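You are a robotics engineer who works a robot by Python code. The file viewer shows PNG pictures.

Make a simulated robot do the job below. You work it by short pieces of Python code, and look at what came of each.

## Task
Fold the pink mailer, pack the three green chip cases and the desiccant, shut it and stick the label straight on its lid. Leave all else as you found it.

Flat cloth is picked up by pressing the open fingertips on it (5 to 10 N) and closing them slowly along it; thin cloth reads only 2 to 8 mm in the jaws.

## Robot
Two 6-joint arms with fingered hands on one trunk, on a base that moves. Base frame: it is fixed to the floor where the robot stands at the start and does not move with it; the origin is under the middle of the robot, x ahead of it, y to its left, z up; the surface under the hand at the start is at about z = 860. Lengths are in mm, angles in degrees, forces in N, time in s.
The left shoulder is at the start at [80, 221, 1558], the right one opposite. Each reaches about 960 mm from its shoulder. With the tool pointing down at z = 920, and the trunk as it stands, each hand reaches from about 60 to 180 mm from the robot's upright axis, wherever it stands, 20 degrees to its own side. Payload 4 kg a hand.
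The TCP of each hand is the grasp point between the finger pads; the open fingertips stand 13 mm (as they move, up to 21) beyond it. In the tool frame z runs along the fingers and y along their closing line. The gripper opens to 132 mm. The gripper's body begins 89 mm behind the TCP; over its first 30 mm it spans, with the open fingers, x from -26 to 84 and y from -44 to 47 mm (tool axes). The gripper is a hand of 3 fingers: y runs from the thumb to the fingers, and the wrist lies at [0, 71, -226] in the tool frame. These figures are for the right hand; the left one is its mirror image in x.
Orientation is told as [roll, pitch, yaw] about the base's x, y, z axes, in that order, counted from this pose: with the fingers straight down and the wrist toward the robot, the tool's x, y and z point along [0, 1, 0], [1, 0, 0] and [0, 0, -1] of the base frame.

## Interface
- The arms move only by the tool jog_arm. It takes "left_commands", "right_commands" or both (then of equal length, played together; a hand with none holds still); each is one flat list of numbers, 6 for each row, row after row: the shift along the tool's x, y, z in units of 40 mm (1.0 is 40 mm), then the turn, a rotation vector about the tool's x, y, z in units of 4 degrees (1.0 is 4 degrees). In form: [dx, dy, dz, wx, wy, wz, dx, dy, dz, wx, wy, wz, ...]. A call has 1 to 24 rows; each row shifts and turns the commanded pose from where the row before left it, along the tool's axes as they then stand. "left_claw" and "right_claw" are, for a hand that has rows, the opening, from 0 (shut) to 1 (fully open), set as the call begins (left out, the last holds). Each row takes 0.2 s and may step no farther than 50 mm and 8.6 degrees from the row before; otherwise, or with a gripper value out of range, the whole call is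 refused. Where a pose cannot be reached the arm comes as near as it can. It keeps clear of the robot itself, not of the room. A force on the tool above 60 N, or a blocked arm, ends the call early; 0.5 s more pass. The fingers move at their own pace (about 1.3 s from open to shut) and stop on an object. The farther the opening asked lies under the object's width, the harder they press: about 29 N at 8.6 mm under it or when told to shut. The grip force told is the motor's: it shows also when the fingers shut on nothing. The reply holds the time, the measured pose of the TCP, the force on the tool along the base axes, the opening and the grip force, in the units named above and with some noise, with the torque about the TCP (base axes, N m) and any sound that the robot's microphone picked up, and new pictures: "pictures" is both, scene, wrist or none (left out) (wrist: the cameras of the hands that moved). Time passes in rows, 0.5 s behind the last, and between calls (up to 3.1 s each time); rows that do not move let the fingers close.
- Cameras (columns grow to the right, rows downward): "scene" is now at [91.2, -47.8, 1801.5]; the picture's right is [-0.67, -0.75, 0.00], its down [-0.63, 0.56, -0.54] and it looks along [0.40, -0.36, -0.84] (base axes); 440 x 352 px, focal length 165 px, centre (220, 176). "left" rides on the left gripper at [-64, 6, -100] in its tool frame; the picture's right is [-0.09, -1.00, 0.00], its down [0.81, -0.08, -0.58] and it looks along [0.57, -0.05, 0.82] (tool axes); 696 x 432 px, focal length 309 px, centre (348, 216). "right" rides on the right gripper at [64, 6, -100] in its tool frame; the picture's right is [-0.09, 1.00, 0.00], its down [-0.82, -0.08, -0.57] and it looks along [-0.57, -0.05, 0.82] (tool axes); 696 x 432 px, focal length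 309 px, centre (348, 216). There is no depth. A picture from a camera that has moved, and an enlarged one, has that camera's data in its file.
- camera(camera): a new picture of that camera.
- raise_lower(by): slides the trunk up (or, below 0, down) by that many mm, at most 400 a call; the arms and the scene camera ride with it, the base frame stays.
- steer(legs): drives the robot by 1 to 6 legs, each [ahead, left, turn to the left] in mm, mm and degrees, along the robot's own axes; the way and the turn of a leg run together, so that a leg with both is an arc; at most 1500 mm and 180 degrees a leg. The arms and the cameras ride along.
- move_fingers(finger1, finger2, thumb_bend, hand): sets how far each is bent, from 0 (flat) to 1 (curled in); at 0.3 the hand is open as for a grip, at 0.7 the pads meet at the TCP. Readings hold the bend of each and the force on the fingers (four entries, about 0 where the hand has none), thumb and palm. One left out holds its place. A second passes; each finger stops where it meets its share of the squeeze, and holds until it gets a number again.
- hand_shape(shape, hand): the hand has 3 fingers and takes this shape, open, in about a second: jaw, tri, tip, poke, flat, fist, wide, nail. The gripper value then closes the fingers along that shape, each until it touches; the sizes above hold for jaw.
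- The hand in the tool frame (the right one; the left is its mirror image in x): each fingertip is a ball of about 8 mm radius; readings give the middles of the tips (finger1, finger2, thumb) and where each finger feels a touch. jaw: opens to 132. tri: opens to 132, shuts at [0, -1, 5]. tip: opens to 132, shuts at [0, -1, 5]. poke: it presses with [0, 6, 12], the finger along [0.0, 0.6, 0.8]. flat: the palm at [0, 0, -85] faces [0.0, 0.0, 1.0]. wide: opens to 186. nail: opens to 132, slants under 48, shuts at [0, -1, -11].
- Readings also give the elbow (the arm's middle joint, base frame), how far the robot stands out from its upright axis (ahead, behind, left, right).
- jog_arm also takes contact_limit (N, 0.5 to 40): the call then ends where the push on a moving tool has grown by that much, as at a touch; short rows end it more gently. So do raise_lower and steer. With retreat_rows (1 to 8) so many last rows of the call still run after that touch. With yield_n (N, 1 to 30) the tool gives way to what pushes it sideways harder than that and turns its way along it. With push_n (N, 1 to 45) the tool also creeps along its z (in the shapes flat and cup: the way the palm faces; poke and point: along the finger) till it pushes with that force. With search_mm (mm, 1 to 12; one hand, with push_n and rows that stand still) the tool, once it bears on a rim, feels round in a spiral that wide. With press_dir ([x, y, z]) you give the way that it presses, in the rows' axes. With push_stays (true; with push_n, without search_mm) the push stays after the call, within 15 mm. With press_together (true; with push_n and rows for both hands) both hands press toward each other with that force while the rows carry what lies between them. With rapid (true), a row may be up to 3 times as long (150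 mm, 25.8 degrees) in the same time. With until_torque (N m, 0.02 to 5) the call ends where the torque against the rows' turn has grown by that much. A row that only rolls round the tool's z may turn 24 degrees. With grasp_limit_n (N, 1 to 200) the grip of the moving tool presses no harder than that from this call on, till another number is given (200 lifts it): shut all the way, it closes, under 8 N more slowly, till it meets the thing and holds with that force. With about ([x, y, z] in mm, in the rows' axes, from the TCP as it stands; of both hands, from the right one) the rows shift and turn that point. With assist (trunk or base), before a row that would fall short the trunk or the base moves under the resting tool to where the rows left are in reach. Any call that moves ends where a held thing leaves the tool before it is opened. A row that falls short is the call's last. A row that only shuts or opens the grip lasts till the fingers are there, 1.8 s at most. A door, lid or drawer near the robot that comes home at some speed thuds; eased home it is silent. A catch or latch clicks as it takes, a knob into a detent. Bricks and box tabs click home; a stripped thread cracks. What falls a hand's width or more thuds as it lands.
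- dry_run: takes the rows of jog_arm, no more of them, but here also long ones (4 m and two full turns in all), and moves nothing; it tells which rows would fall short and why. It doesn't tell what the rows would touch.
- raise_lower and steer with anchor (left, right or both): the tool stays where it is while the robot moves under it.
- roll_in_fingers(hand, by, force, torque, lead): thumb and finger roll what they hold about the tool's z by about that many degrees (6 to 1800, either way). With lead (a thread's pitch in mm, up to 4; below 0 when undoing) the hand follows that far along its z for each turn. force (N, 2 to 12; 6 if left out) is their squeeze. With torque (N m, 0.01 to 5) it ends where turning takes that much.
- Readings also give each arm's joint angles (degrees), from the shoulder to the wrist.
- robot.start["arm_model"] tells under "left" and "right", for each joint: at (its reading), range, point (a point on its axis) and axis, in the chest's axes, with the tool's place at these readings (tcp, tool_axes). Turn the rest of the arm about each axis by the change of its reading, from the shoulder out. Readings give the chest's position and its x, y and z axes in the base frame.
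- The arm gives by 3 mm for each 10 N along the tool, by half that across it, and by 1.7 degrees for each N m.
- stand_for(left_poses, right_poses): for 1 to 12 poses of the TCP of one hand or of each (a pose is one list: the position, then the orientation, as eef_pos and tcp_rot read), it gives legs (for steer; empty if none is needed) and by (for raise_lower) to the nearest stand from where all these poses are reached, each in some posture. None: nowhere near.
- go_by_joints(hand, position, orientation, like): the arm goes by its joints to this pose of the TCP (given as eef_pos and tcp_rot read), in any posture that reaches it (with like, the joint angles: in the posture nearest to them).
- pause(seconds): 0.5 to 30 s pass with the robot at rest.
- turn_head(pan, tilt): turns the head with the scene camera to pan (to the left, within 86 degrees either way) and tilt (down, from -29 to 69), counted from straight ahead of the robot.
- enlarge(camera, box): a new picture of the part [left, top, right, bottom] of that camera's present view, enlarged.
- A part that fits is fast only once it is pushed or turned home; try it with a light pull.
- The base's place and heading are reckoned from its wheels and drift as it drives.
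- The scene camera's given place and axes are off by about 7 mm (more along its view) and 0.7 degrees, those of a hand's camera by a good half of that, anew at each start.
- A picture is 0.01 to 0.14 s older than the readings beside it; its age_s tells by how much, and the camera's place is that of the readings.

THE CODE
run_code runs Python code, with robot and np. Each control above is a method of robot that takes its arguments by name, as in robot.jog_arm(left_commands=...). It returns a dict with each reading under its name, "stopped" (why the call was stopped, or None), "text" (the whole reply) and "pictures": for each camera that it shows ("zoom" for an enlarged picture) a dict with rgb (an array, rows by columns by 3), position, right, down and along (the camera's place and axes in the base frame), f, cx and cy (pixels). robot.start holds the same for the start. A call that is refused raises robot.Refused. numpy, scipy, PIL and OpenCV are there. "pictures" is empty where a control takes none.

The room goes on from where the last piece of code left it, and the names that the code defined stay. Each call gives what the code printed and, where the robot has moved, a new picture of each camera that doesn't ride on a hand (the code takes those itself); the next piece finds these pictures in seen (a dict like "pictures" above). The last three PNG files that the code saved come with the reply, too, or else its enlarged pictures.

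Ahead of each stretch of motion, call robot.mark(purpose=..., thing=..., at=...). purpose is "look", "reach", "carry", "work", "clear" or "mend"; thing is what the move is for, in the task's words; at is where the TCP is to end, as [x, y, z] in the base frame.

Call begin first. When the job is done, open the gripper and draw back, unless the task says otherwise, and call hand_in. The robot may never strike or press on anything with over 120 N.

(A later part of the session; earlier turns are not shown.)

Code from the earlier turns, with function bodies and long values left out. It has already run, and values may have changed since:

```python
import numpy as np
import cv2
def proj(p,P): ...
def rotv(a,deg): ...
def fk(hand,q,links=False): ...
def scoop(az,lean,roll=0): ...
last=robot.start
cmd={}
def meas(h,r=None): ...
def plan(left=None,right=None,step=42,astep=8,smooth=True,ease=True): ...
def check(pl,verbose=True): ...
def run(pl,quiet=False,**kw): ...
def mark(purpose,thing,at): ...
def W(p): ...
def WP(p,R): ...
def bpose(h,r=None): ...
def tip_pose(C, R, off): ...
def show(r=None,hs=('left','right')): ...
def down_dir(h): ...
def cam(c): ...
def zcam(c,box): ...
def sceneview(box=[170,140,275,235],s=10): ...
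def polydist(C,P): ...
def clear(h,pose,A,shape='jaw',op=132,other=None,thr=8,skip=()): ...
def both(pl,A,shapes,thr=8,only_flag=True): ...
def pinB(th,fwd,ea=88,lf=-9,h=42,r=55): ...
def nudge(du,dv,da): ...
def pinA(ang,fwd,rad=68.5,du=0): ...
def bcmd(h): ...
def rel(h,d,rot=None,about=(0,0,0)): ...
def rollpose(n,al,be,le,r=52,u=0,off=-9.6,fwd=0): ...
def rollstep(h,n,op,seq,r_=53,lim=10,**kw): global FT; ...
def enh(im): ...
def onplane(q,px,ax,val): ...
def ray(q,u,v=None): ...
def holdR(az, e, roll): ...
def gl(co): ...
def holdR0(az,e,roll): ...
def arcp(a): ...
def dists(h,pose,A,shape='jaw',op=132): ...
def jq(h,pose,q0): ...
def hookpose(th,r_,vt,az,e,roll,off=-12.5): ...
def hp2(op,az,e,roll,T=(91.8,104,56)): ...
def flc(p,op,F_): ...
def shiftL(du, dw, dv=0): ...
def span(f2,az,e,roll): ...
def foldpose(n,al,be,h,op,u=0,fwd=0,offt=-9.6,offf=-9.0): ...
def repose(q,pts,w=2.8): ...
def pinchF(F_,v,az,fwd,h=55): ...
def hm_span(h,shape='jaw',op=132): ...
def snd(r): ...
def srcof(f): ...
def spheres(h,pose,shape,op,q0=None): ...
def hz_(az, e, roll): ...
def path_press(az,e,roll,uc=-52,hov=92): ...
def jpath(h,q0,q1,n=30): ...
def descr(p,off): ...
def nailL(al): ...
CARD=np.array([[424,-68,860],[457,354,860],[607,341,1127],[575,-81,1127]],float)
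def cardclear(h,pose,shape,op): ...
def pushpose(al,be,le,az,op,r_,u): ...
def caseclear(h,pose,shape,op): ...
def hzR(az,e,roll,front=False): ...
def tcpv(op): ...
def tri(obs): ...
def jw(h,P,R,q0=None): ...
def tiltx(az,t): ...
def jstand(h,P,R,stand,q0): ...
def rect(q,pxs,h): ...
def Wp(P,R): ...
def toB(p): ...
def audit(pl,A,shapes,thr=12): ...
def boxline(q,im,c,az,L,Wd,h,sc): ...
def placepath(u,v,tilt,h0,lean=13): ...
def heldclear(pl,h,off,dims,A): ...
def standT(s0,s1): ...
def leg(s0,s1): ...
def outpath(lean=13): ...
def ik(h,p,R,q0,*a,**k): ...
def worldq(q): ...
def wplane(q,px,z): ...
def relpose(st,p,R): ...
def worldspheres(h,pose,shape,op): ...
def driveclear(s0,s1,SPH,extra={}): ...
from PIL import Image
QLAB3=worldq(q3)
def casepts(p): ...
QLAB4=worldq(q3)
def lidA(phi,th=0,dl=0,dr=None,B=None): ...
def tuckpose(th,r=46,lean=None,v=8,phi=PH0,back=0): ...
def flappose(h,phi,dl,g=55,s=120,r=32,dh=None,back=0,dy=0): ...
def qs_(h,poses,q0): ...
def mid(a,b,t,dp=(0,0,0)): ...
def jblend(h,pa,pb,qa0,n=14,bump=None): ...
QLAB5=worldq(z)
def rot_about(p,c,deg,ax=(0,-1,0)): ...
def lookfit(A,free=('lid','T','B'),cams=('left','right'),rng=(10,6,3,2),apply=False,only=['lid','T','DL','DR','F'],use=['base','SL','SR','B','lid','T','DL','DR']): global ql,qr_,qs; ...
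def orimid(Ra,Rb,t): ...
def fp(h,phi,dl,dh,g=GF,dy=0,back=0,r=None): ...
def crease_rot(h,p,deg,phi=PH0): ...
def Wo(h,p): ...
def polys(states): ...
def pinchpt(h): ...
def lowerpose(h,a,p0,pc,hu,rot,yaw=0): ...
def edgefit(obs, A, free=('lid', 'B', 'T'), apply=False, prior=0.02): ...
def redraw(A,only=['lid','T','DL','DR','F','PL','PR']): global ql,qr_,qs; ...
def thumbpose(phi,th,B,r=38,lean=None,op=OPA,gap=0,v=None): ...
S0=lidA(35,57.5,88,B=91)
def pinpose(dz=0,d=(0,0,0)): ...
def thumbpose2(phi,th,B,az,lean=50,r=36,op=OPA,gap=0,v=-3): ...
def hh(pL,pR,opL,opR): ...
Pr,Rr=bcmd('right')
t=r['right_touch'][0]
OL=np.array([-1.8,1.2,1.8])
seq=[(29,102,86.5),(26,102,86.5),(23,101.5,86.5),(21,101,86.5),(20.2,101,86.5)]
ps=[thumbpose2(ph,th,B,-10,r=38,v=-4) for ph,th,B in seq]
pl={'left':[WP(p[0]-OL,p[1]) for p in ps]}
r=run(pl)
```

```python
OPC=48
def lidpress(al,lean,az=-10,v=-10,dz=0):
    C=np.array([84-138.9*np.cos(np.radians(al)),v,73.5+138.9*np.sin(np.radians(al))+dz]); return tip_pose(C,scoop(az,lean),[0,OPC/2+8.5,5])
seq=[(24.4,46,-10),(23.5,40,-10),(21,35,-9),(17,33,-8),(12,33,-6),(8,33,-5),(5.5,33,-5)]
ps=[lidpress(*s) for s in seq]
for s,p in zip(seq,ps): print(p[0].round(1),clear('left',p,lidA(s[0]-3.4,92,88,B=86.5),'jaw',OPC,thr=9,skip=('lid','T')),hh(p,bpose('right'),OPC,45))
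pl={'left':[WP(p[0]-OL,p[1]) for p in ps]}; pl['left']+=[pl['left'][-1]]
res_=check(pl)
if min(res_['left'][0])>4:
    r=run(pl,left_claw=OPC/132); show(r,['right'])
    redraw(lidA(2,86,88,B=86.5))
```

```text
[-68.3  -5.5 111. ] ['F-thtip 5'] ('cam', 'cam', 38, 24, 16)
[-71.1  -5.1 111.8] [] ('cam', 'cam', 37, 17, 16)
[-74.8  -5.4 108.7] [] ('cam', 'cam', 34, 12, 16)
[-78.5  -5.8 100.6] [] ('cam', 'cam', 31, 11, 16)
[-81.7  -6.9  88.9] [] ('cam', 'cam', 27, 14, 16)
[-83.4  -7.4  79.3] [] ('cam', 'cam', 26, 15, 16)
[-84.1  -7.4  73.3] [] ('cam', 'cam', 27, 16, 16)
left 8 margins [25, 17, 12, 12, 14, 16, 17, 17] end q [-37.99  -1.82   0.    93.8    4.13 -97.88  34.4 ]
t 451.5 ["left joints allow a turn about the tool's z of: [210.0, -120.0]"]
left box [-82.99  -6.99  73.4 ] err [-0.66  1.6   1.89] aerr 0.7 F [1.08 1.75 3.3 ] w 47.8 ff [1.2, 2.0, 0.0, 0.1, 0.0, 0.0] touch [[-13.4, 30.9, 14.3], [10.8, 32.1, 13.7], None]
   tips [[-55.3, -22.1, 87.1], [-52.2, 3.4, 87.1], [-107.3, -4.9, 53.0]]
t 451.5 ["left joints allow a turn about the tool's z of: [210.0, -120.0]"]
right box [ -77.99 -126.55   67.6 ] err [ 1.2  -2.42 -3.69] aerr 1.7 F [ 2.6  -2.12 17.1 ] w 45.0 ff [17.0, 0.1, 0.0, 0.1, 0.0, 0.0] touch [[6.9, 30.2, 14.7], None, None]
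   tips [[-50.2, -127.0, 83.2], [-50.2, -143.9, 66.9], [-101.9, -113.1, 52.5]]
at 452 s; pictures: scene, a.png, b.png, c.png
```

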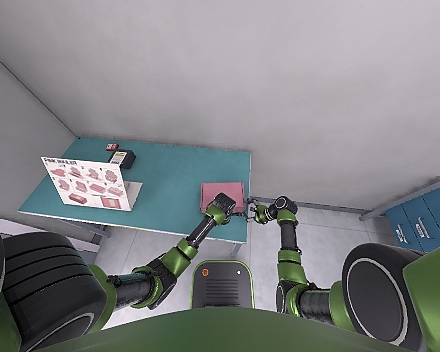

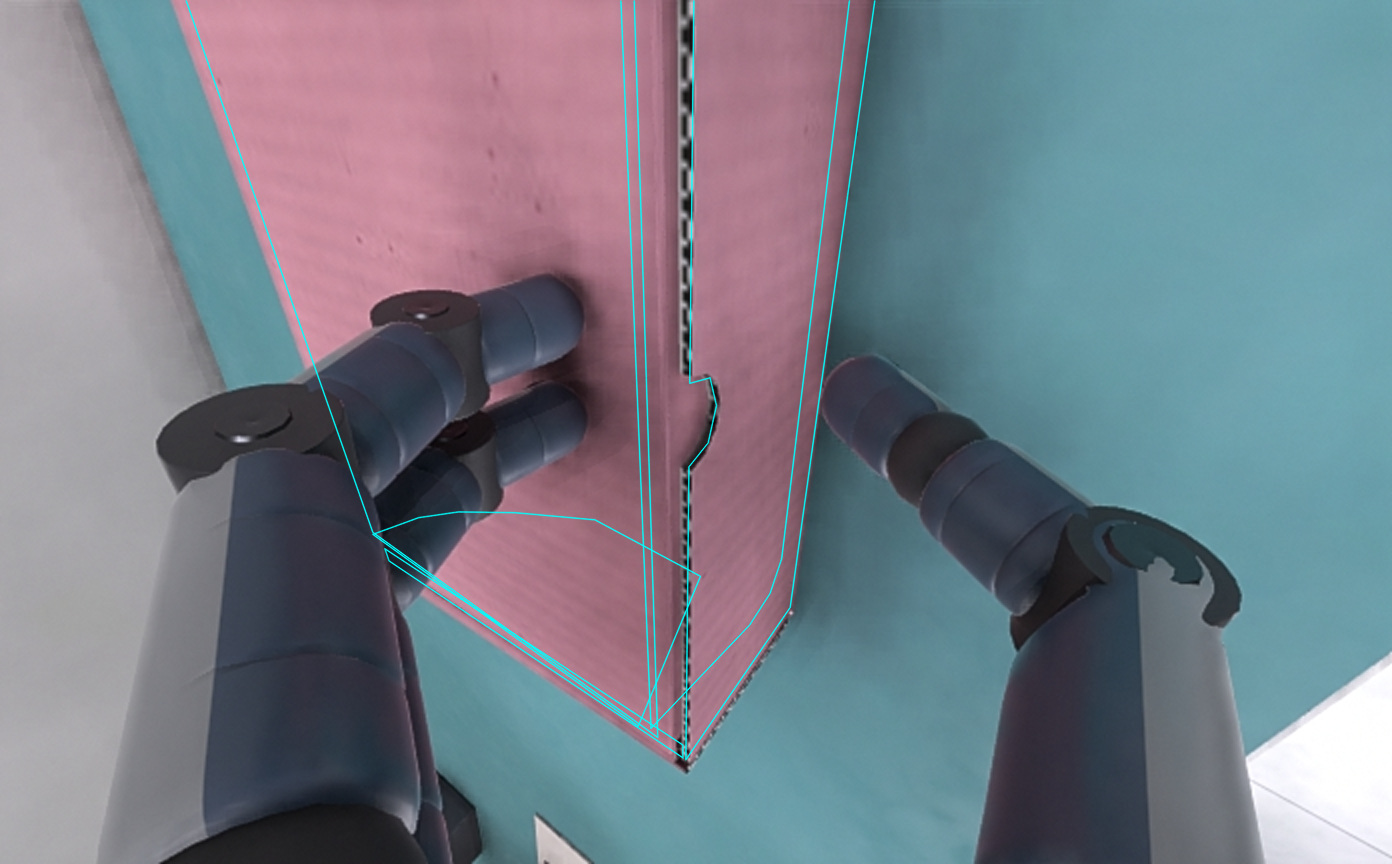

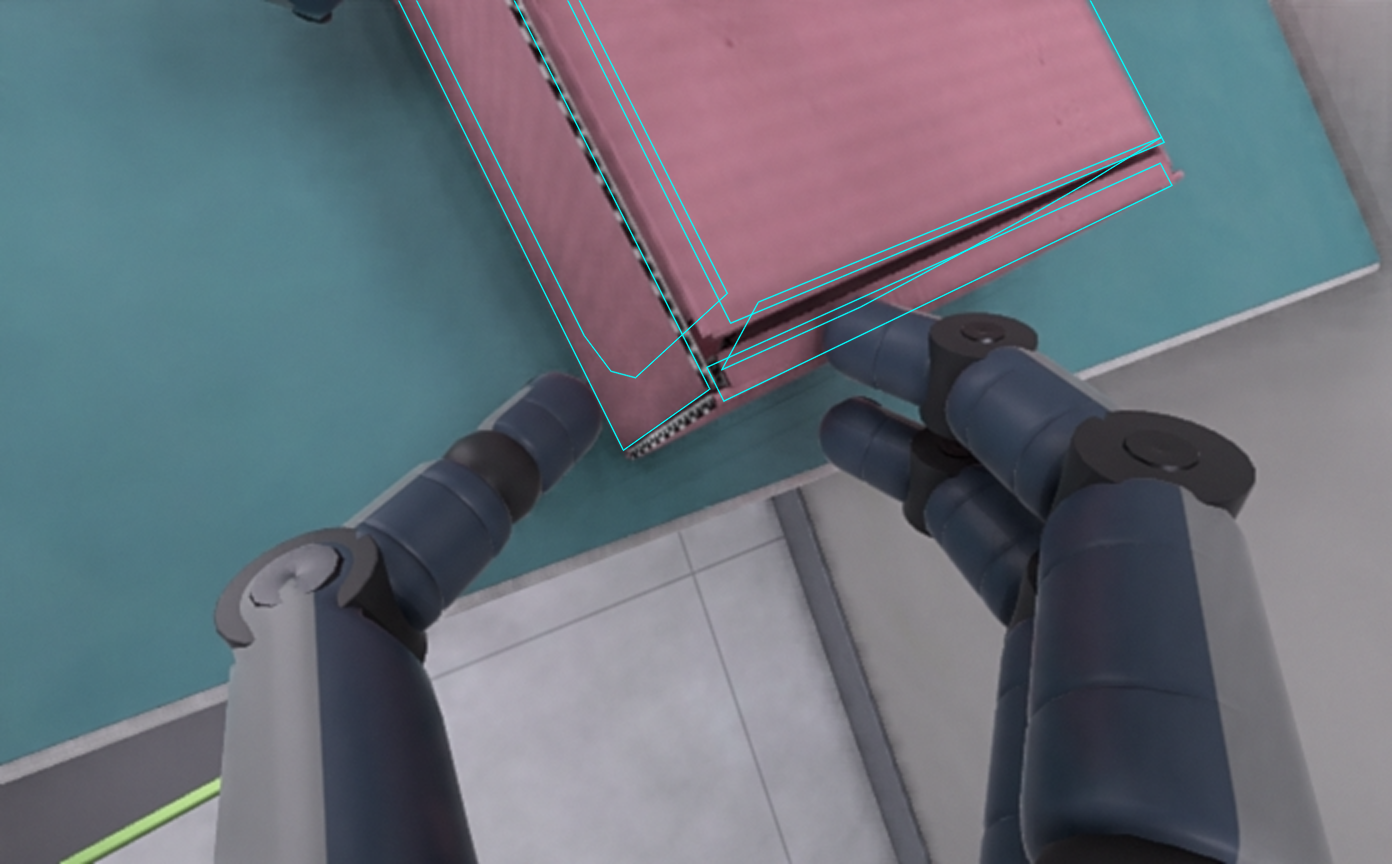

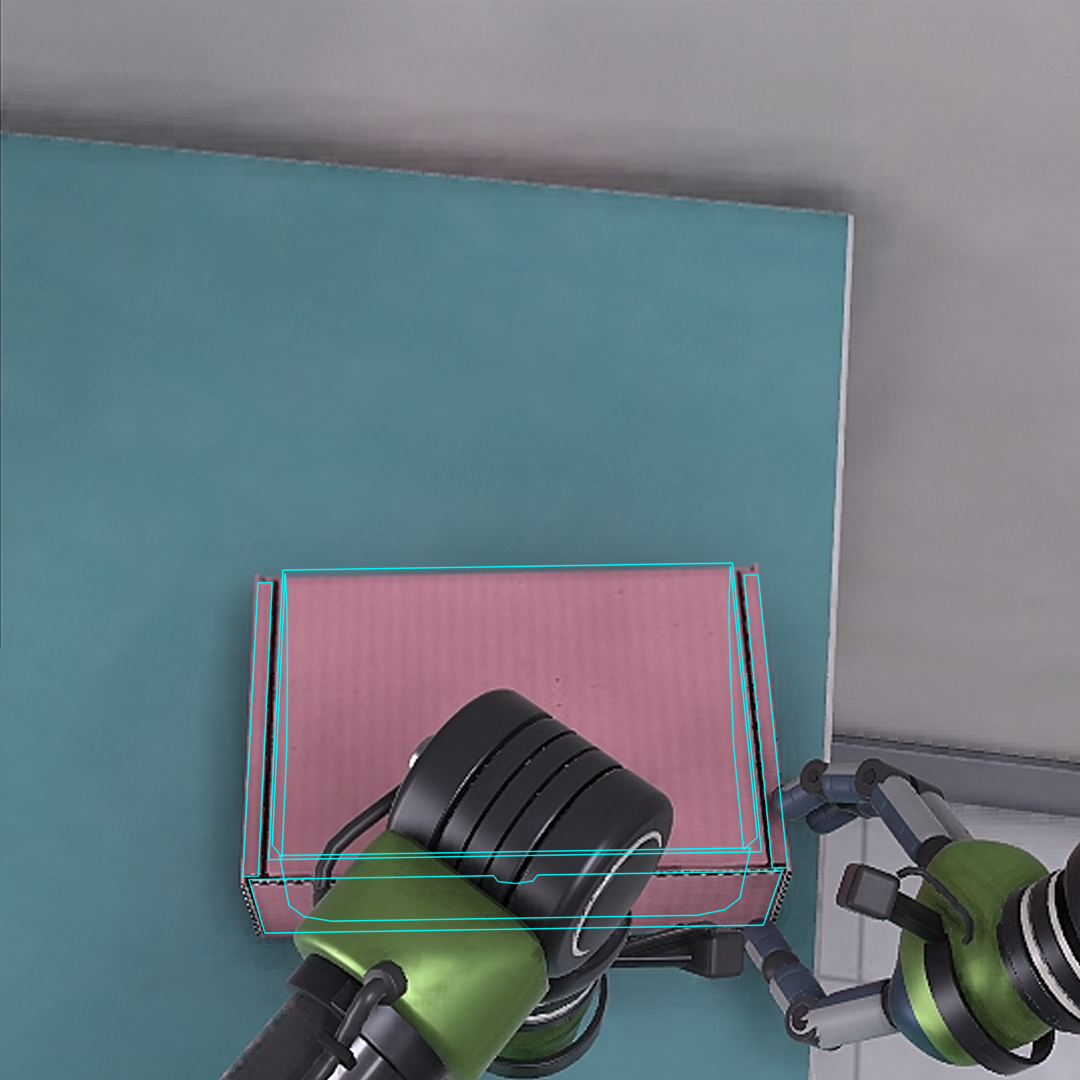

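```python
P,R=bcmd('left')
pl={'left':[WP(P+[0,0,-d],R) for d in (3,6,8.5,11)]}
r=run(pl,contact_limit=8); show(r,['right'])
P_,R_m=bpose('left'); print([ (P_+R_m@np.array(t)).round(1) for t in (r['left_touch'] or []) if t]); print([l for l in r['text'].split('\n') if 'sound' in l or 'heard' in l])
redraw(lidA(0,88,88,B=89.5),only=['PL','PR'])
```

```text
STOP stopped in row 4 (left hand): the force on the tool changed by as much as was asked; the commanded pose now lies on the row's line, as far along as the tool got
t 453.1 ["left joints allow a turn about the tool's z of: [210.0, -120.0]", "stopped in row 4 (left hand): the force on the tool changed by as much as was asked; the commanded pose now lies on the row's line, as far along as the tool got"]
left box [-83.62  -7.66  66.3 ] err [0. 0. 0.] aerr 0.0 F [-0.57  0.63  4.1 ] w 46.0 ff [0.0, 4.3, 0.0, 0.0, 0.0, 0.0] touch [None, [12.0, 29.8, 14.0], None]
   tips [[-56.1, -22.3, 79.9], [-55.4, 1.5, 78.9], [-107.9, -5.6, 45.9]]
t 453.1 ["left joints allow a turn about the tool's z of: [210.0, -120.0]", "stopped in row 4 (left hand): the force on the tool changed by as much as was asked; the commanded pose now lies on the row's line, as far along as the tool got"]
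right box [ -78.01 -126.84   67.8 ] err [ 1.19 -2.72 -3.49] aerr 1.5 F [ 3.85 -1.28 15.  ] w 44.3 ff [15.6, 0.1, 0.0, 0.1, 0.0, 0.0] touch [[7.4, 30.4, 14.2], None, None]
   tips [[-50.2, -127.3, 83.4], [-50.2, -144.2, 67.0], [-102.0, -113.4, 52.7]]
[array([-50.1,   1.4,  71.2])]
[]
at 453 s; pictures: scene, a.png, b.png, c.png
```

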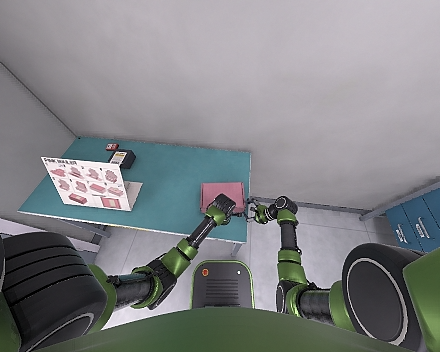

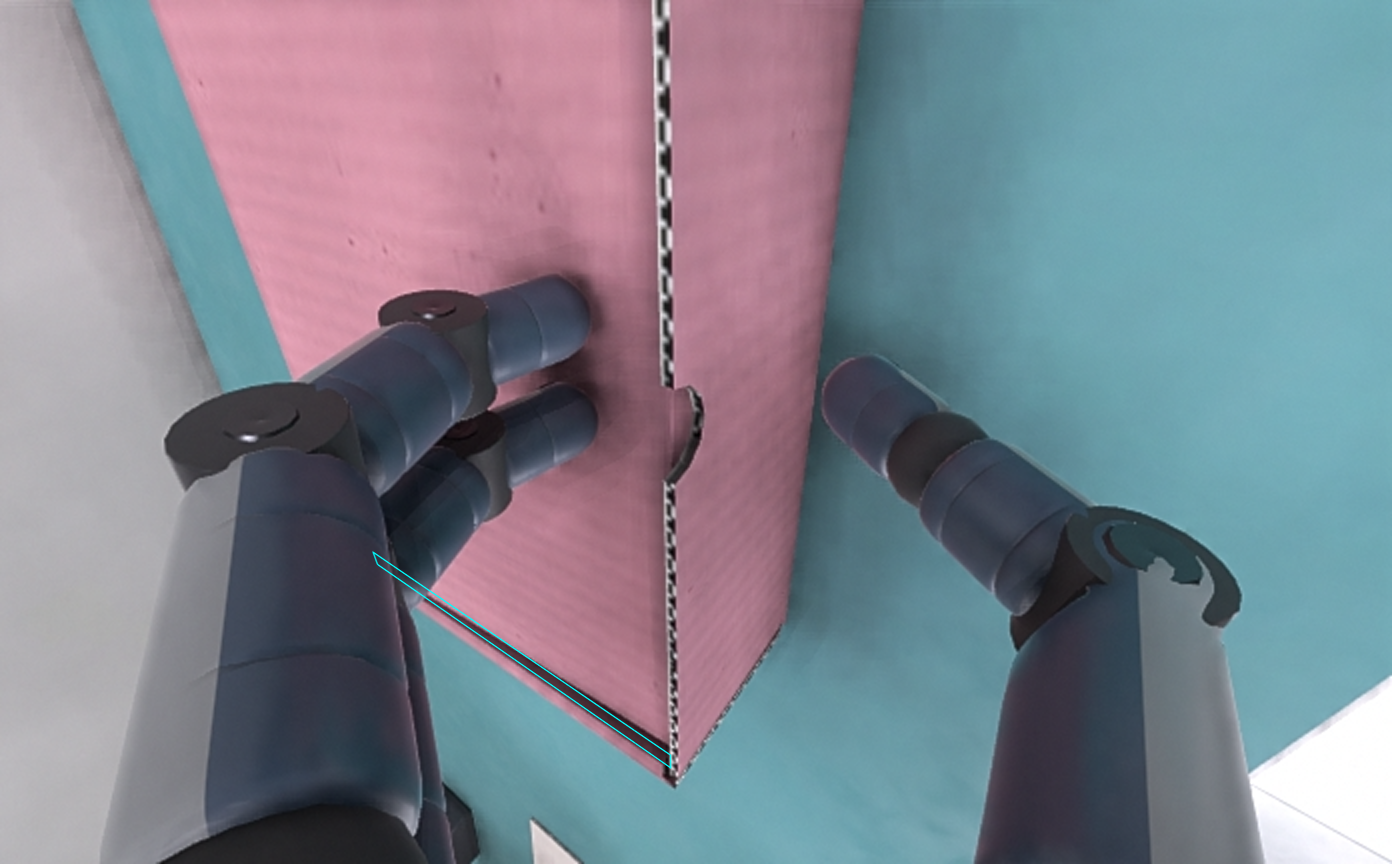

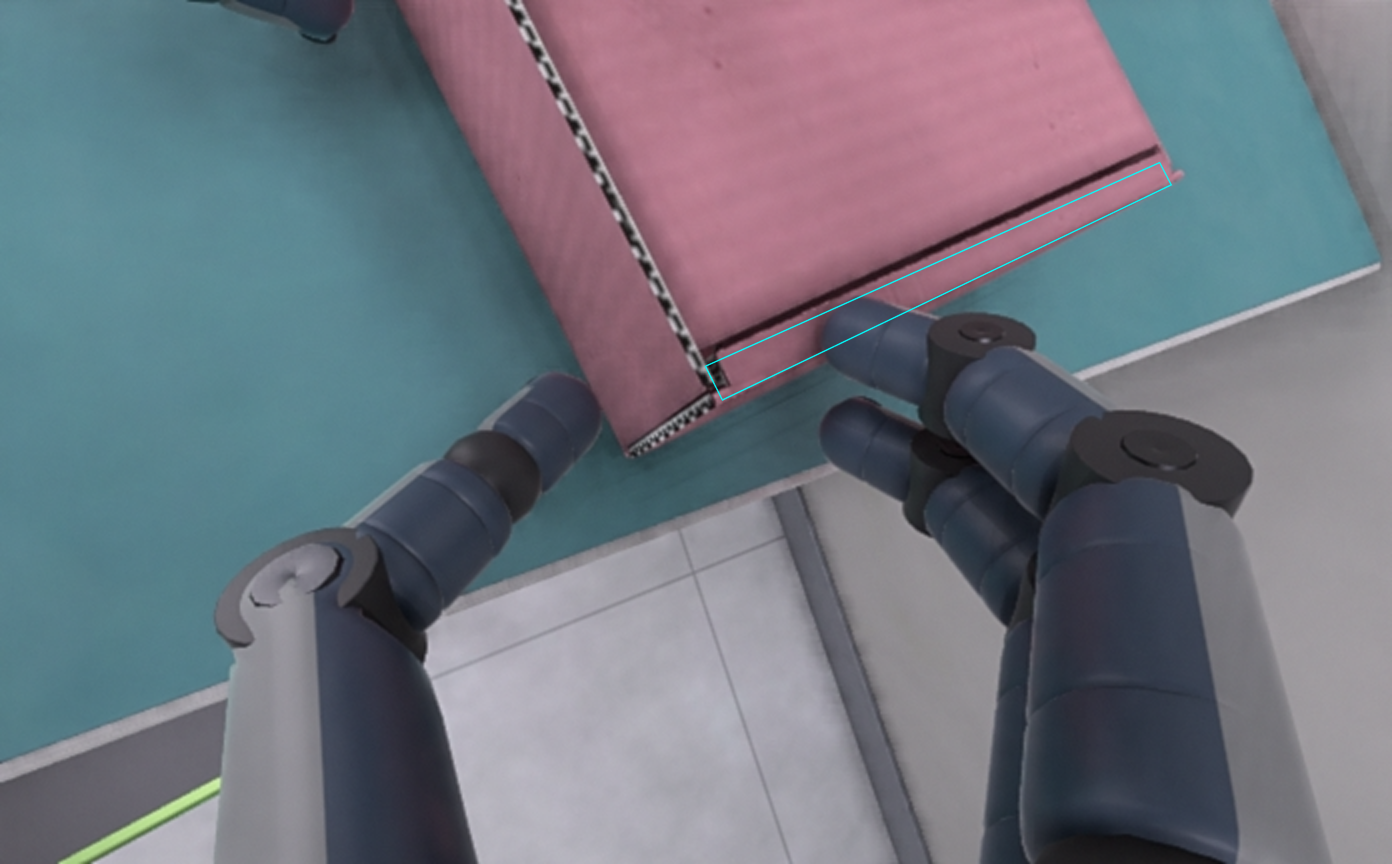

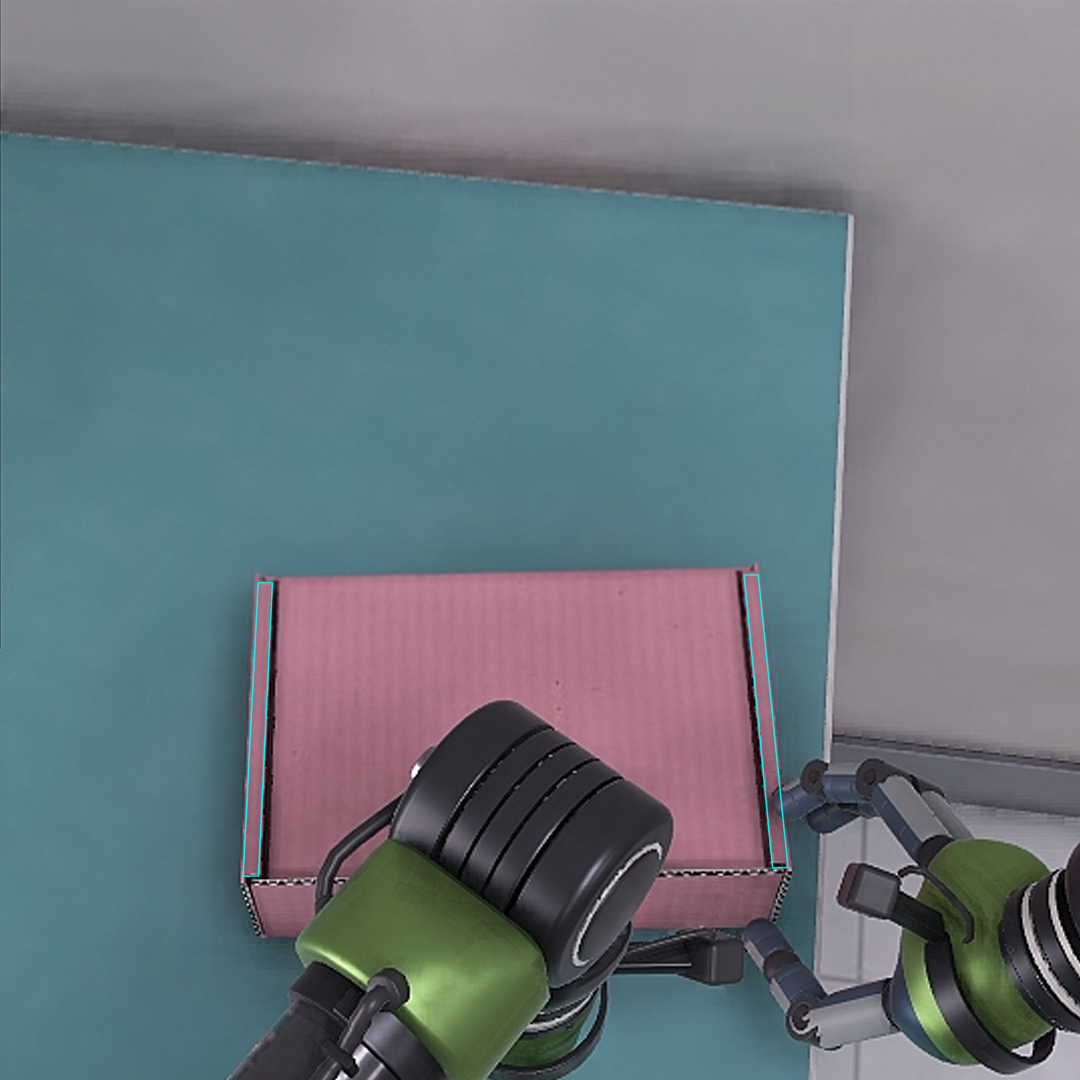

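```python
def trie(obs):
    X=tri(obs); return X.round(1),[round(float(np.linalg.norm(np.cross(X-ray(q,p)[0],ray(q,p)[1]/np.linalg.norm(ray(q,p)[1])))),1) for q,p in obs]
print('label BR',trie([(QLAB5,(218,169)),(QLAB4,(651,351))]),trie([(QLAB3,(703,364)),(QLAB4,(651,351))]))
print('label BL',trie([(QLAB5,(199,222)),(QLAB4,(390,324))]),trie([(QLAB3,(365,355)),(QLAB4,(390,324))]))
print('disp top BR',trie([(QLAB5,(203,105)),(QLAB4,(762,293))]),'top FR',trie([(QLAB5,(313,291)),(QLAB4,(612,592))]))
print('disp bot BR',trie([(QLAB5,(301,53)),(QLAB4,(873,452))]),'bot FR',trie([(QLAB5,(411,213)),(QLAB4,(722,744))]))
for z_ in (945,950,955):
    print(z_,[onplane(QLAB5,p,2,z_).round(1) for p in ((218,169),(199,222),(307,405),(336,363))])
print('plate corner',onplane(QLAB5,(615,288),2,866).round(1))
Image.fromarray(cv2.resize(QLAB5['rgb'],None,fx=2,fy=2,interpolation=cv2.INTER_CUBIC)).save('a.png')
```

```text
label BR (array([817.6,  33.2, 939.4]), [0.8, 0.8]) (array([830.4,  47.3, 919.6]), [3.4, 3.4])
label BL (array([825.5, 109.9, 939.1]), [0.8, 0.8]) (array([838. , 125.4, 919.6]), [3.6, 3.6])
disp top BR (array([845.3,  13.6, 933.2]), [0.2, 0.2]) top FR (array([733.1,  15.2, 939.9]), [2.0, 2.0])
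disp bot BR (array([841.4,  10.2, 866. ]), [0.5, 0.5]) bot FR (array([737.1,  22.4, 864.9]), [0.3, 0.3])
945 [array([810.9,  17. , 945. ]), array([818.1,  90.8, 945. ]), array([708.6,  98.4, 945. ]), array([701. ,  26.7, 945. ])]
950 [array([805.8,   3.6, 950. ]), array([812.9,  75.9, 950. ]), array([705.5,  83.3, 950. ]), array([698.1,  13. , 950. ])]
955 [array([800.7,  -9.9, 955. ]), array([807.6,  60.9, 955. ]), array([702.4,  68.2, 955. ]), array([695.2,  -0.7, 955. ])]
plate corner [631.4 -98.4 866. ]
at 453 s; pictures: a.png
```

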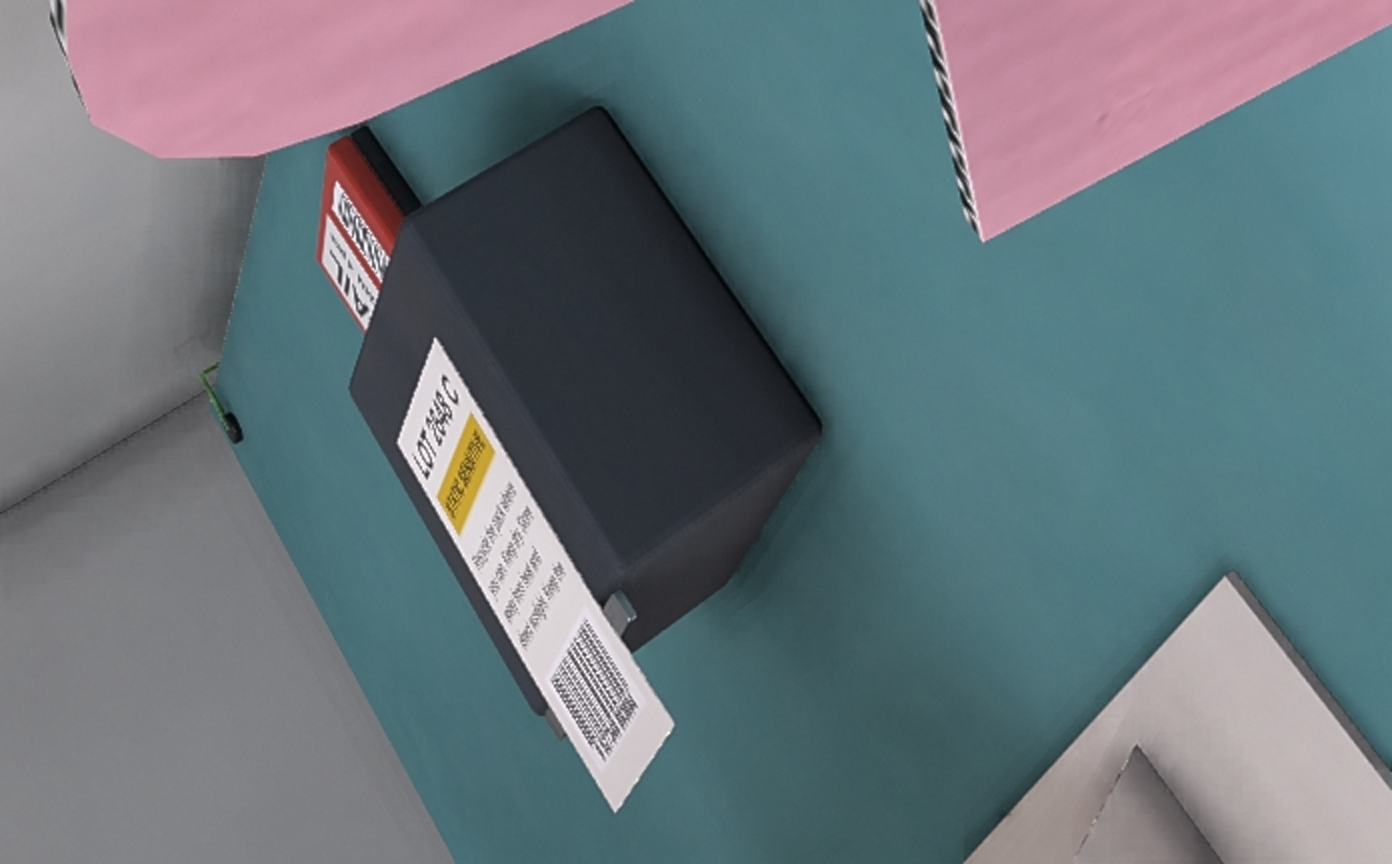

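```python
q4=sceneview([90,140,155,220],14); Image.fromarray(q4['rgb']).save('a.png'); QC4=worldq(q4)
z=zcam('left',[200,370,340,432]); Image.fromarray(z['rgb']).save('b.png')
def redraw_pts(q,P):
    return proj(q,np.array(P,float))[0].round()
print(redraw_pts(QC4,CARD))
```

```text
[[ 540. 1042.]
 [-411.  939.]
 [-759.  277.]
 [ 353.  375.]]
at 453 s; pictures: a.png, b.png
```

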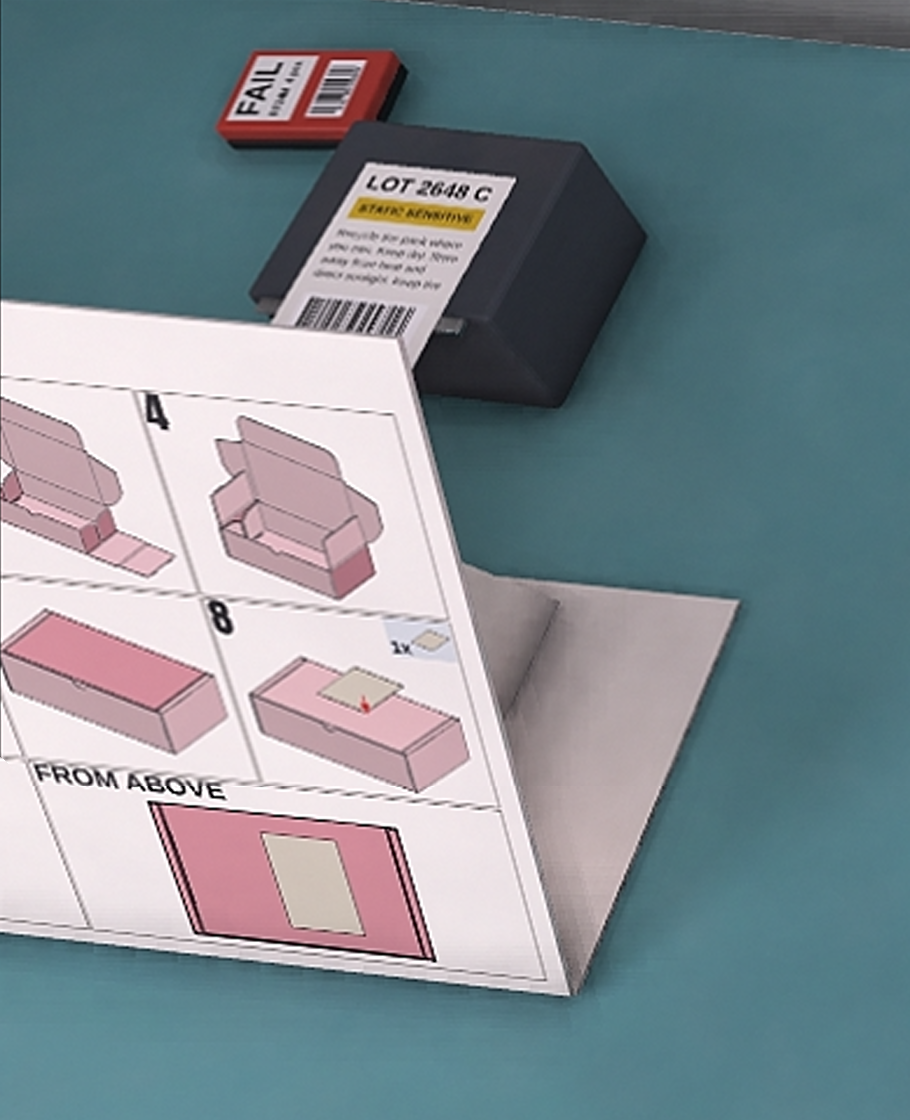

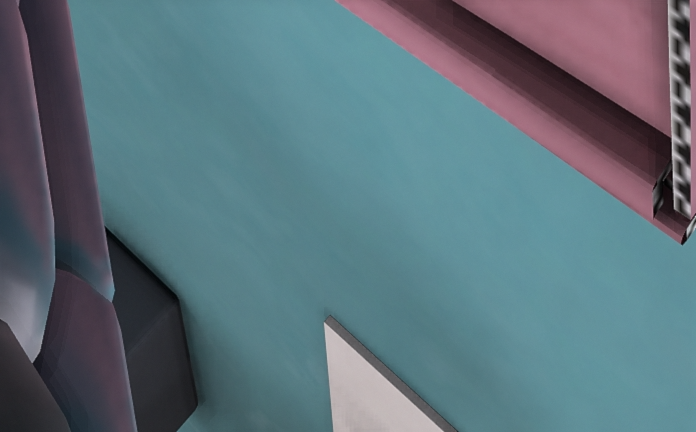

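```python
pc=onplane(QC4,(739,601),2,864); wc=onplane(QC4,(558,598),2,864); cb=onplane(QC4,(573,994),2,862); print('plate',pc.round(),'wedge',wc.round(),'cardbot',cb.round())
ang=np.radians(-5.0); ex=np.array([np.cos(ang),np.sin(ang),0]); ey=np.array([-np.sin(ang),np.cos(ang),0])
def onvplane(q,px,P0,n):
    o,d=ray(q,px); return o+d*((P0-o)@n)/(d@n)
wt=onvplane(QC4,(465,563),wc,ey); ct=onvplane(QC4,(400,337),cb,ey); print('wedge up',wt.round(),'card top',ct.round())
CARD2=np.array([cb,cb+ey*425,ct+ey*425,ct])
wtop=wc+(wt-wc)*2.2
WEDGE=np.array([wc,wc+ey*270,wtop+ey*270,wtop]); PLATE=np.array([cb,cb+ey*425,pc+ey*425,pc])
LZ=939.; LAB=np.array([onplane(QLAB5,p,2,LZ) for p in ((218,169),(199,222),(307,405),(336,363))]); print(LAB.round(1))
print([onplane(QC4,p,2,LZ).round(1) for p in ((516,178),(365,162),(461,322),(459,334),(493,322),(585,146))])
print('bar',[onplane(QLAB5,p,2,LZ-1).round(1) for p in ((310,296),(318,308),(302,301))])
```

```text
plate [633. -95. 864.] wedge [632. -10. 864.] cardbot [444. -77. 862.]
wedge up [611.  -8. 931.] card top [ 594.  -90. 1124.]
[[817.   33.2 939. ]
 [824.4 108.8 939. ]
 [712.3 116.5 939. ]
 [704.5  43.1 939. ]]
[array([818.8,  34.9, 939. ]), array([826.7, 111. , 939. ]), array([733.7,  32. , 939. ]), array([726.9,  30.6, 939. ]), array([734.1,  17.3, 939. ]), array([839.4,   8.1, 939. ])]
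bar [array([732.8,  24.5, 938. ]), array([725.9,  24.4, 938. ]), array([736.6,  38.2, 938. ])]
at 453 s; pictures: none, as the robot has not moved
```

```python
def side(a,pitch=0,roll=0):
    z=np.array([np.cos(np.radians(a)),np.sin(np.radians(a)),0]); y=np.array([0,0,1.]); R=np.stack([np.cross(y,z),y,z],1)
    return R@rotv([1,0,0],pitch)@rotv([0,0,1],roll)
print(side(82,25).round(2))
AZL=81; PK=np.array([721.,52,LZ]); Rk=side(AZL); Pk=PK-Rk@[0,0,4.5]
def armsph(h,P,R,st,q0):
    m,q=jstand(h,P,R,st,q0); Ax=rotv([0,0,1],st[2]); c=np.array([st[0],st[1],st[3]])
    _,_,pts,_=fk(h,q,True); Pw=pts@Ax.T+c; wr=P+R@np.array([0,71,-226.])
    return m,q,np.r_[np.linspace(wr,Pw[4],5),np.linspace(Pw[3],Pw[1],4)],np.r_[[55,48,45,48,55],[75,60,60,70]]
for zc_ in (1558,1480,1440,1400):
    for st in ((100,-150,0),(100,-60,0),(100,-250,10),(100,-300,15),(90,-350,20),(110,-150,10),(130,-100,15)):
        m,q,C,rd=armsph('right',Pk,Rk,(*st,zc_),[10,20,0,60,80,-70,0])
        print(zc_,st,round(m),q.round().astype(int).tolist(),'card',round((polydist(C,CARD2)-rd).min()),'low',round((C[:,2]-rd).min()))
```

```text
[[-0.99  0.06  0.13]
 [ 0.14  0.42  0.9 ]
 [ 0.    0.91 -0.42]]
1558 (100, -150, 0) -99 [-21, 41, 0, 8, 66, -39, -106] card 79 low 955
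1558 (100, -60, 0) -99 [-12, 39, 0, 10, 65, -48, -113] card 63 low 955
1558 (100, -250, 10) -99 [-20, 42, 0, 5, 68, -29, -101] card 88 low 955
1558 (100, -300, 15) -99 [-20, 44, 0, 2, 66, -24, -96] card 91 low 955
1558 (90, -350, 20) -99 [-18, 33, 0, 27, 30, -25, -56] card 99 low 955
1558 (110, -150, 10) -99 [-11, 33, 0, 18, 66, -44, -106] card 79 low 955
1558 (130, -100, 15) 35 [-1, 21, 0, 37, 61, -52, -103] card 72 low 955
1480 (100, -150, 0) 11 [-21, 43, 0, 13, 64, -47, -102] card 80 low 955
1480 (100, -60, 0) 36 [-12, 29, 0, 38, 55, -60, -95] card 68 low 955
1480 (100, -250, 10) 23 [-21, 37, 0, 25, 59, -42, -88] card 94 low 955
1480 (100, -300, 15) -99 [-20, 42, 0, 15, 64, -36, -92] card 96 low 955
1480 (90, -350, 20) -99 [-19, 46, 0, 10, 65, -31, -91] card 98 low 955
1480 (110, -150, 10) 47 [-11, 23, 0, 49, 53, -56, -85] card 87 low 955
1480 (130, -100, 15) 52 [-1, 12, 0, 65, 51, -63, -84] card 79 low 955
1440 (100, -150, 0) 41 [-21, 31, 0, 43, 52, -57, -83] card 88 low 955
1440 (100, -60, 0) 49 [-12, 25, 0, 53, 51, -66, -86] card 71 low 955
1440 (100, -250, 10) 39 [-21, 32, 0, 41, 51, -49, -77] card 97 low 955
1440 (100, -300, 15) 36 [-20, 34, 0, 38, 51, -45, -75] card 101 low 955
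1440 (90, -350, 20) 22 [-19, 42, 0, 24, 56, -39, -79] card 102 low 955
1440 (110, -150, 10) 54 [-11, 20, 0, 61, 49, -61, -77] card 91 low 955
1440 (130, -100, 15) 47 [-1, 10, 0, 75, 49, -68, -78] card 81 low 955
1400 (100, -150, 0) 52 [-21, 28, 0, 55, 48, -63, -75] card 91 low 955
1400 (100, -60, 0) 43 [-12, 23, 0, 63, 49, -72, -79] card 74 low 955
1400 (100, -250, 10) 52 [-21, 29, 0, 54, 46, -55, -68] card 100 low 955
1400 (100, -300, 15) 49 [-20, 30, 0, 51, 45, -52, -65] card 104 low 955
1400 (90, -350, 20) 42 [-19, 35, 0, 44, 45, -47, -65] card 106 low 955
1400 (110, -150, 10) 49 [-11, 18, 0, 70, 46, -66, -71] card 93 low 955
1400 (130, -100, 15) 42 [-1, 9, 0, 83, 47, -73, -72] card 84 low 947
at 453 s; pictures: none, as the robot has not moved
```

```python
sN=tuple(last['robot x, y, heading']); s6=(130,-105,15)
RelR=(np.array([420,-300,1035.]),side(AZL-15,6)); RelL=(np.array([335,190,1030.]),scoop(-15,48))
PR_=relpose(sN,*RelR); PL_=relpose(sN,*RelL); print(PR_[0],PL_[0])
Pr,Rr=cmd['right']; Pl,Rl=cmd['left']
wr=[(Pr+[-2,-4,26],Rr),(Pr+[-8,-60,70],orimid(Rr,PR_[1],.35)),PR_]
wl=[(Pl+[-2,0,22],Rl),(Pl+[-35,60,70],orimid(Rl,PL_[1],.6)),PL_]
pl=plan(left=wl,right=wr,step=38,astep=8.3)
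check(pl); SH=lidA(0,88,88,B=90); both(pl,SH,{'left':('jaw',46),'right':('jaw',45)},thr=10)
SPH={'left':worldspheres('left',PL_,'jaw',30),'right':worldspheres('right',PR_,'jaw',30)}
TOP=W(np.array([[-82,-126,77],[82,-126,77],[82,126,77],[-82,126,77.]]))
print(driveclear(sN,s6,SPH,dict(card2=CARD2,box=TOP)),leg(sN,s6))
for st in ((20,-600,2),(20,-660,2),(0,-560,0),(30,-620,8)):
    for pt in (22,28):
        P_=W([-40,-50,75+28]); Rp_=side(89,pt)
        print(st,pt,[np.round(x).tolist() for x in jstand('right',P_,Rp_,(*st,1558),[10,0,0,90,60,-90,-30])],[np.round(x).tolist() for x in jstand('left',W([10,15,100]),scoop(-15,45),(*st,1558),last['left_joint angles'])])
```

```text
[ 446.72 -911.11 1035.  ] [ 347.22 -423.85 1030.  ]
left 12 margins [16, 14, 14, 15, 17, 18, 19, 19, 16, 15, 14, 13] end q [  1.21 -37.99   0.   133.02   2.27 -87.51 -16.04]
right 12 margins [11, 10, 9, 9, 9, 9, 9, 10, 10, 10, 11, 11] end q [  46.87   -0.19    0.     87.21   40.98 -103.55 -108.95]
{('left', 'card'): (98, 'f1tip', np.float64(1.0)), ('left', 'card2'): (118, 'f1tip', np.float64(0.82)), ('left', 'box'): (135, 'f1tip', np.float64(0.0)), ('right', 'card'): (199, 'f1tip', np.float64(1.0)), ('right', 'card2'): (187, 'f1tip', np.float64(1.0)), ('right', 'box'): (45, 'th', np.float64(0.35))} [186.6, 498.1, 13.3]
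(20, -600, 2) 22 [29.0, [6.0, 2.0, 0.0, 82.0, 28.0, -86.0, -95.0]] [26.0, [-31.0, 2.0, 0.0, 92.0, -1.0, -89.0, 14.0]]
(20, -600, 2) 28 [27.0, [4.0, 1.0, 0.0, 86.0, 22.0, -88.0, -92.0]] [26.0, [-31.0, 2.0, 0.0, 92.0, -1.0, -89.0, 14.0]]
(20, -660, 2) 22 [33.0, [-3.0, 2.0, 0.0, 82.0, 28.0, -82.0, -88.0]] [26.0, [-23.0, -2.0, 0.0, 96.0, -0.0, -89.0, 6.0]]
(20, -660, 2) 28 [30.0, [-5.0, 2.0, 0.0, 86.0, 22.0, -85.0, -83.0]] [26.0, [-23.0, -2.0, 0.0, 96.0, -0.0, -89.0, 6.0]]
(0, -560, 0) 22 [27.0, [9.0, 7.0, 0.0, 76.0, 28.0, -88.0, -100.0]] [27.0, [-33.0, 7.0, 0.0, 86.0, -1.0, -88.0, 18.0]]
(0, -560, 0) 28 [26.0, [7.0, 6.0, 0.0, 80.0, 22.0, -89.0, -97.0]] [27.0, [-33.0, 7.0, 0.0, 86.0, -1.0, -88.0, 18.0]]
(30, -620, 8) 22 [29.0, [11.0, -3.0, 0.0, 88.0, 28.0, -86.0, -94.0]] [26.0, [-34.0, 3.0, 0.0, 91.0, -1.0, -89.0, 11.0]]
(30, -620, 8) 28 [27.0, [8.0, -4.0, 0.0, 92.0, 22.0, -88.0, -90.0]] [26.0, [-34.0, 3.0, 0.0, 91.0, -1.0, -89.0, 11.0]]
at 453 s; pictures: none, as the robot has not moved
```

```python
RelR=(np.array([425,-220,1035.]),side(AZL-15,6)); RelL=(np.array([350,170,1020.]),scoop(-15,48))
PR_=relpose(sN,*RelR); PL_=relpose(sN,*RelL)
wr=[(Pr+[-2,-4,28],Rr),(Pr+[-6,-40,72],orimid(Rr,PR_[1],.35)),PR_]
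wl=[(Pl+[-2,0,22],Rl),(Pl+[-30,55,66],orimid(Rl,PL_[1],.6)),PL_]
pl=plan(left=wl,right=wr,step=38,astep=8.3)
check(pl); both(pl,SH,{'left':('jaw',46),'right':('jaw',45)},thr=10)
SPH={'left':worldspheres('left',PL_,'jaw',30),'right':worldspheres('right',PR_,'jaw',30)}
print(driveclear(sN,s6,SPH,dict(card2=CARD2,box=TOP)))
mark('clear','pink mailer',PL_[0])
r=run(pl)
print([l for l in r['text'].split('\n') if 'sound' in l or 'heard' in l])
qs=sceneview([190,165,260,225],16); Image.fromarray(qs['rgb']).save('c.png'); QSH1=qs
ql=cam('left'); qr_=cam('right'); Image.fromarray(np.hstack([ql['rgb'],qr_['rgb']])).save('a.png')
print(meas('right')[0]-cmd['right'][0])
```

```text
left 12 margins [16, 14, 14, 15, 17, 18, 19, 21, 19, 18, 17, 16] end q [ -6.12 -35.17   0.   130.12   1.3  -87.2   -8.73]
right 12 margins [11, 10, 10, 10, 11, 12, 13, 14, 15, 16, 17, 18] end q [  36.59   -7.81    0.     95.08   42.9   -96.86 -101.03]
0 {'left': ['lid-f1tip 9'], 'right': []} L-R cable cam 34
{('left', 'card'): (75, 'f1tip', np.float64(1.0)), ('left', 'card2'): (95, 'f1tip', np.float64(0.9)), ('left', 'box'): (113, 'f1tip', np.float64(0.0)), ('right', 'card'): (121, 'f1tip', np.float64(1.0)), ('right', 'card2'): (107, 'f1tip', np.float64(1.0)), ('right', 'box'): (45, 'th', np.float64(0.22))}
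t 456.2 ["left joints allow a turn about the tool's z of: [150.0, -50.0]", "right joints allow a turn about the tool's z of: [30.0, -60.0]"]
left box [-158.37  177.48  159.9 ] err [ 0.74  0.86 -0.1 ] aerr 0.7 F [-0.17  0.61 -0.2 ] w 48.1 ff [0.1, 0.1, 0.0, 0.1, 0.0, 0.0] touch None
   tips [[-137.2, 159.1, 180.6], [-130.4, 181.8, 179.5], [-177.9, 182.3, 132.6]]
right box [ -92.32 -215.68  164.5 ] err [ -1.79  -1.12 -10.5 ] aerr 0.0 F [ 0.01  0.2  -0.3 ] w 45.0 ff [0.1, 0.0, 0.1, 0.1, 0.0, 0.0] touch None
   tips [[-99.4, -202.6, 195.4], [-76.9, -212.4, 193.3], [-91.6, -215.2, 133.2]]
[]
[ -1.74  -1.2  -10.5 ]
at 456 s; pictures: scene, c.png, a.png
```

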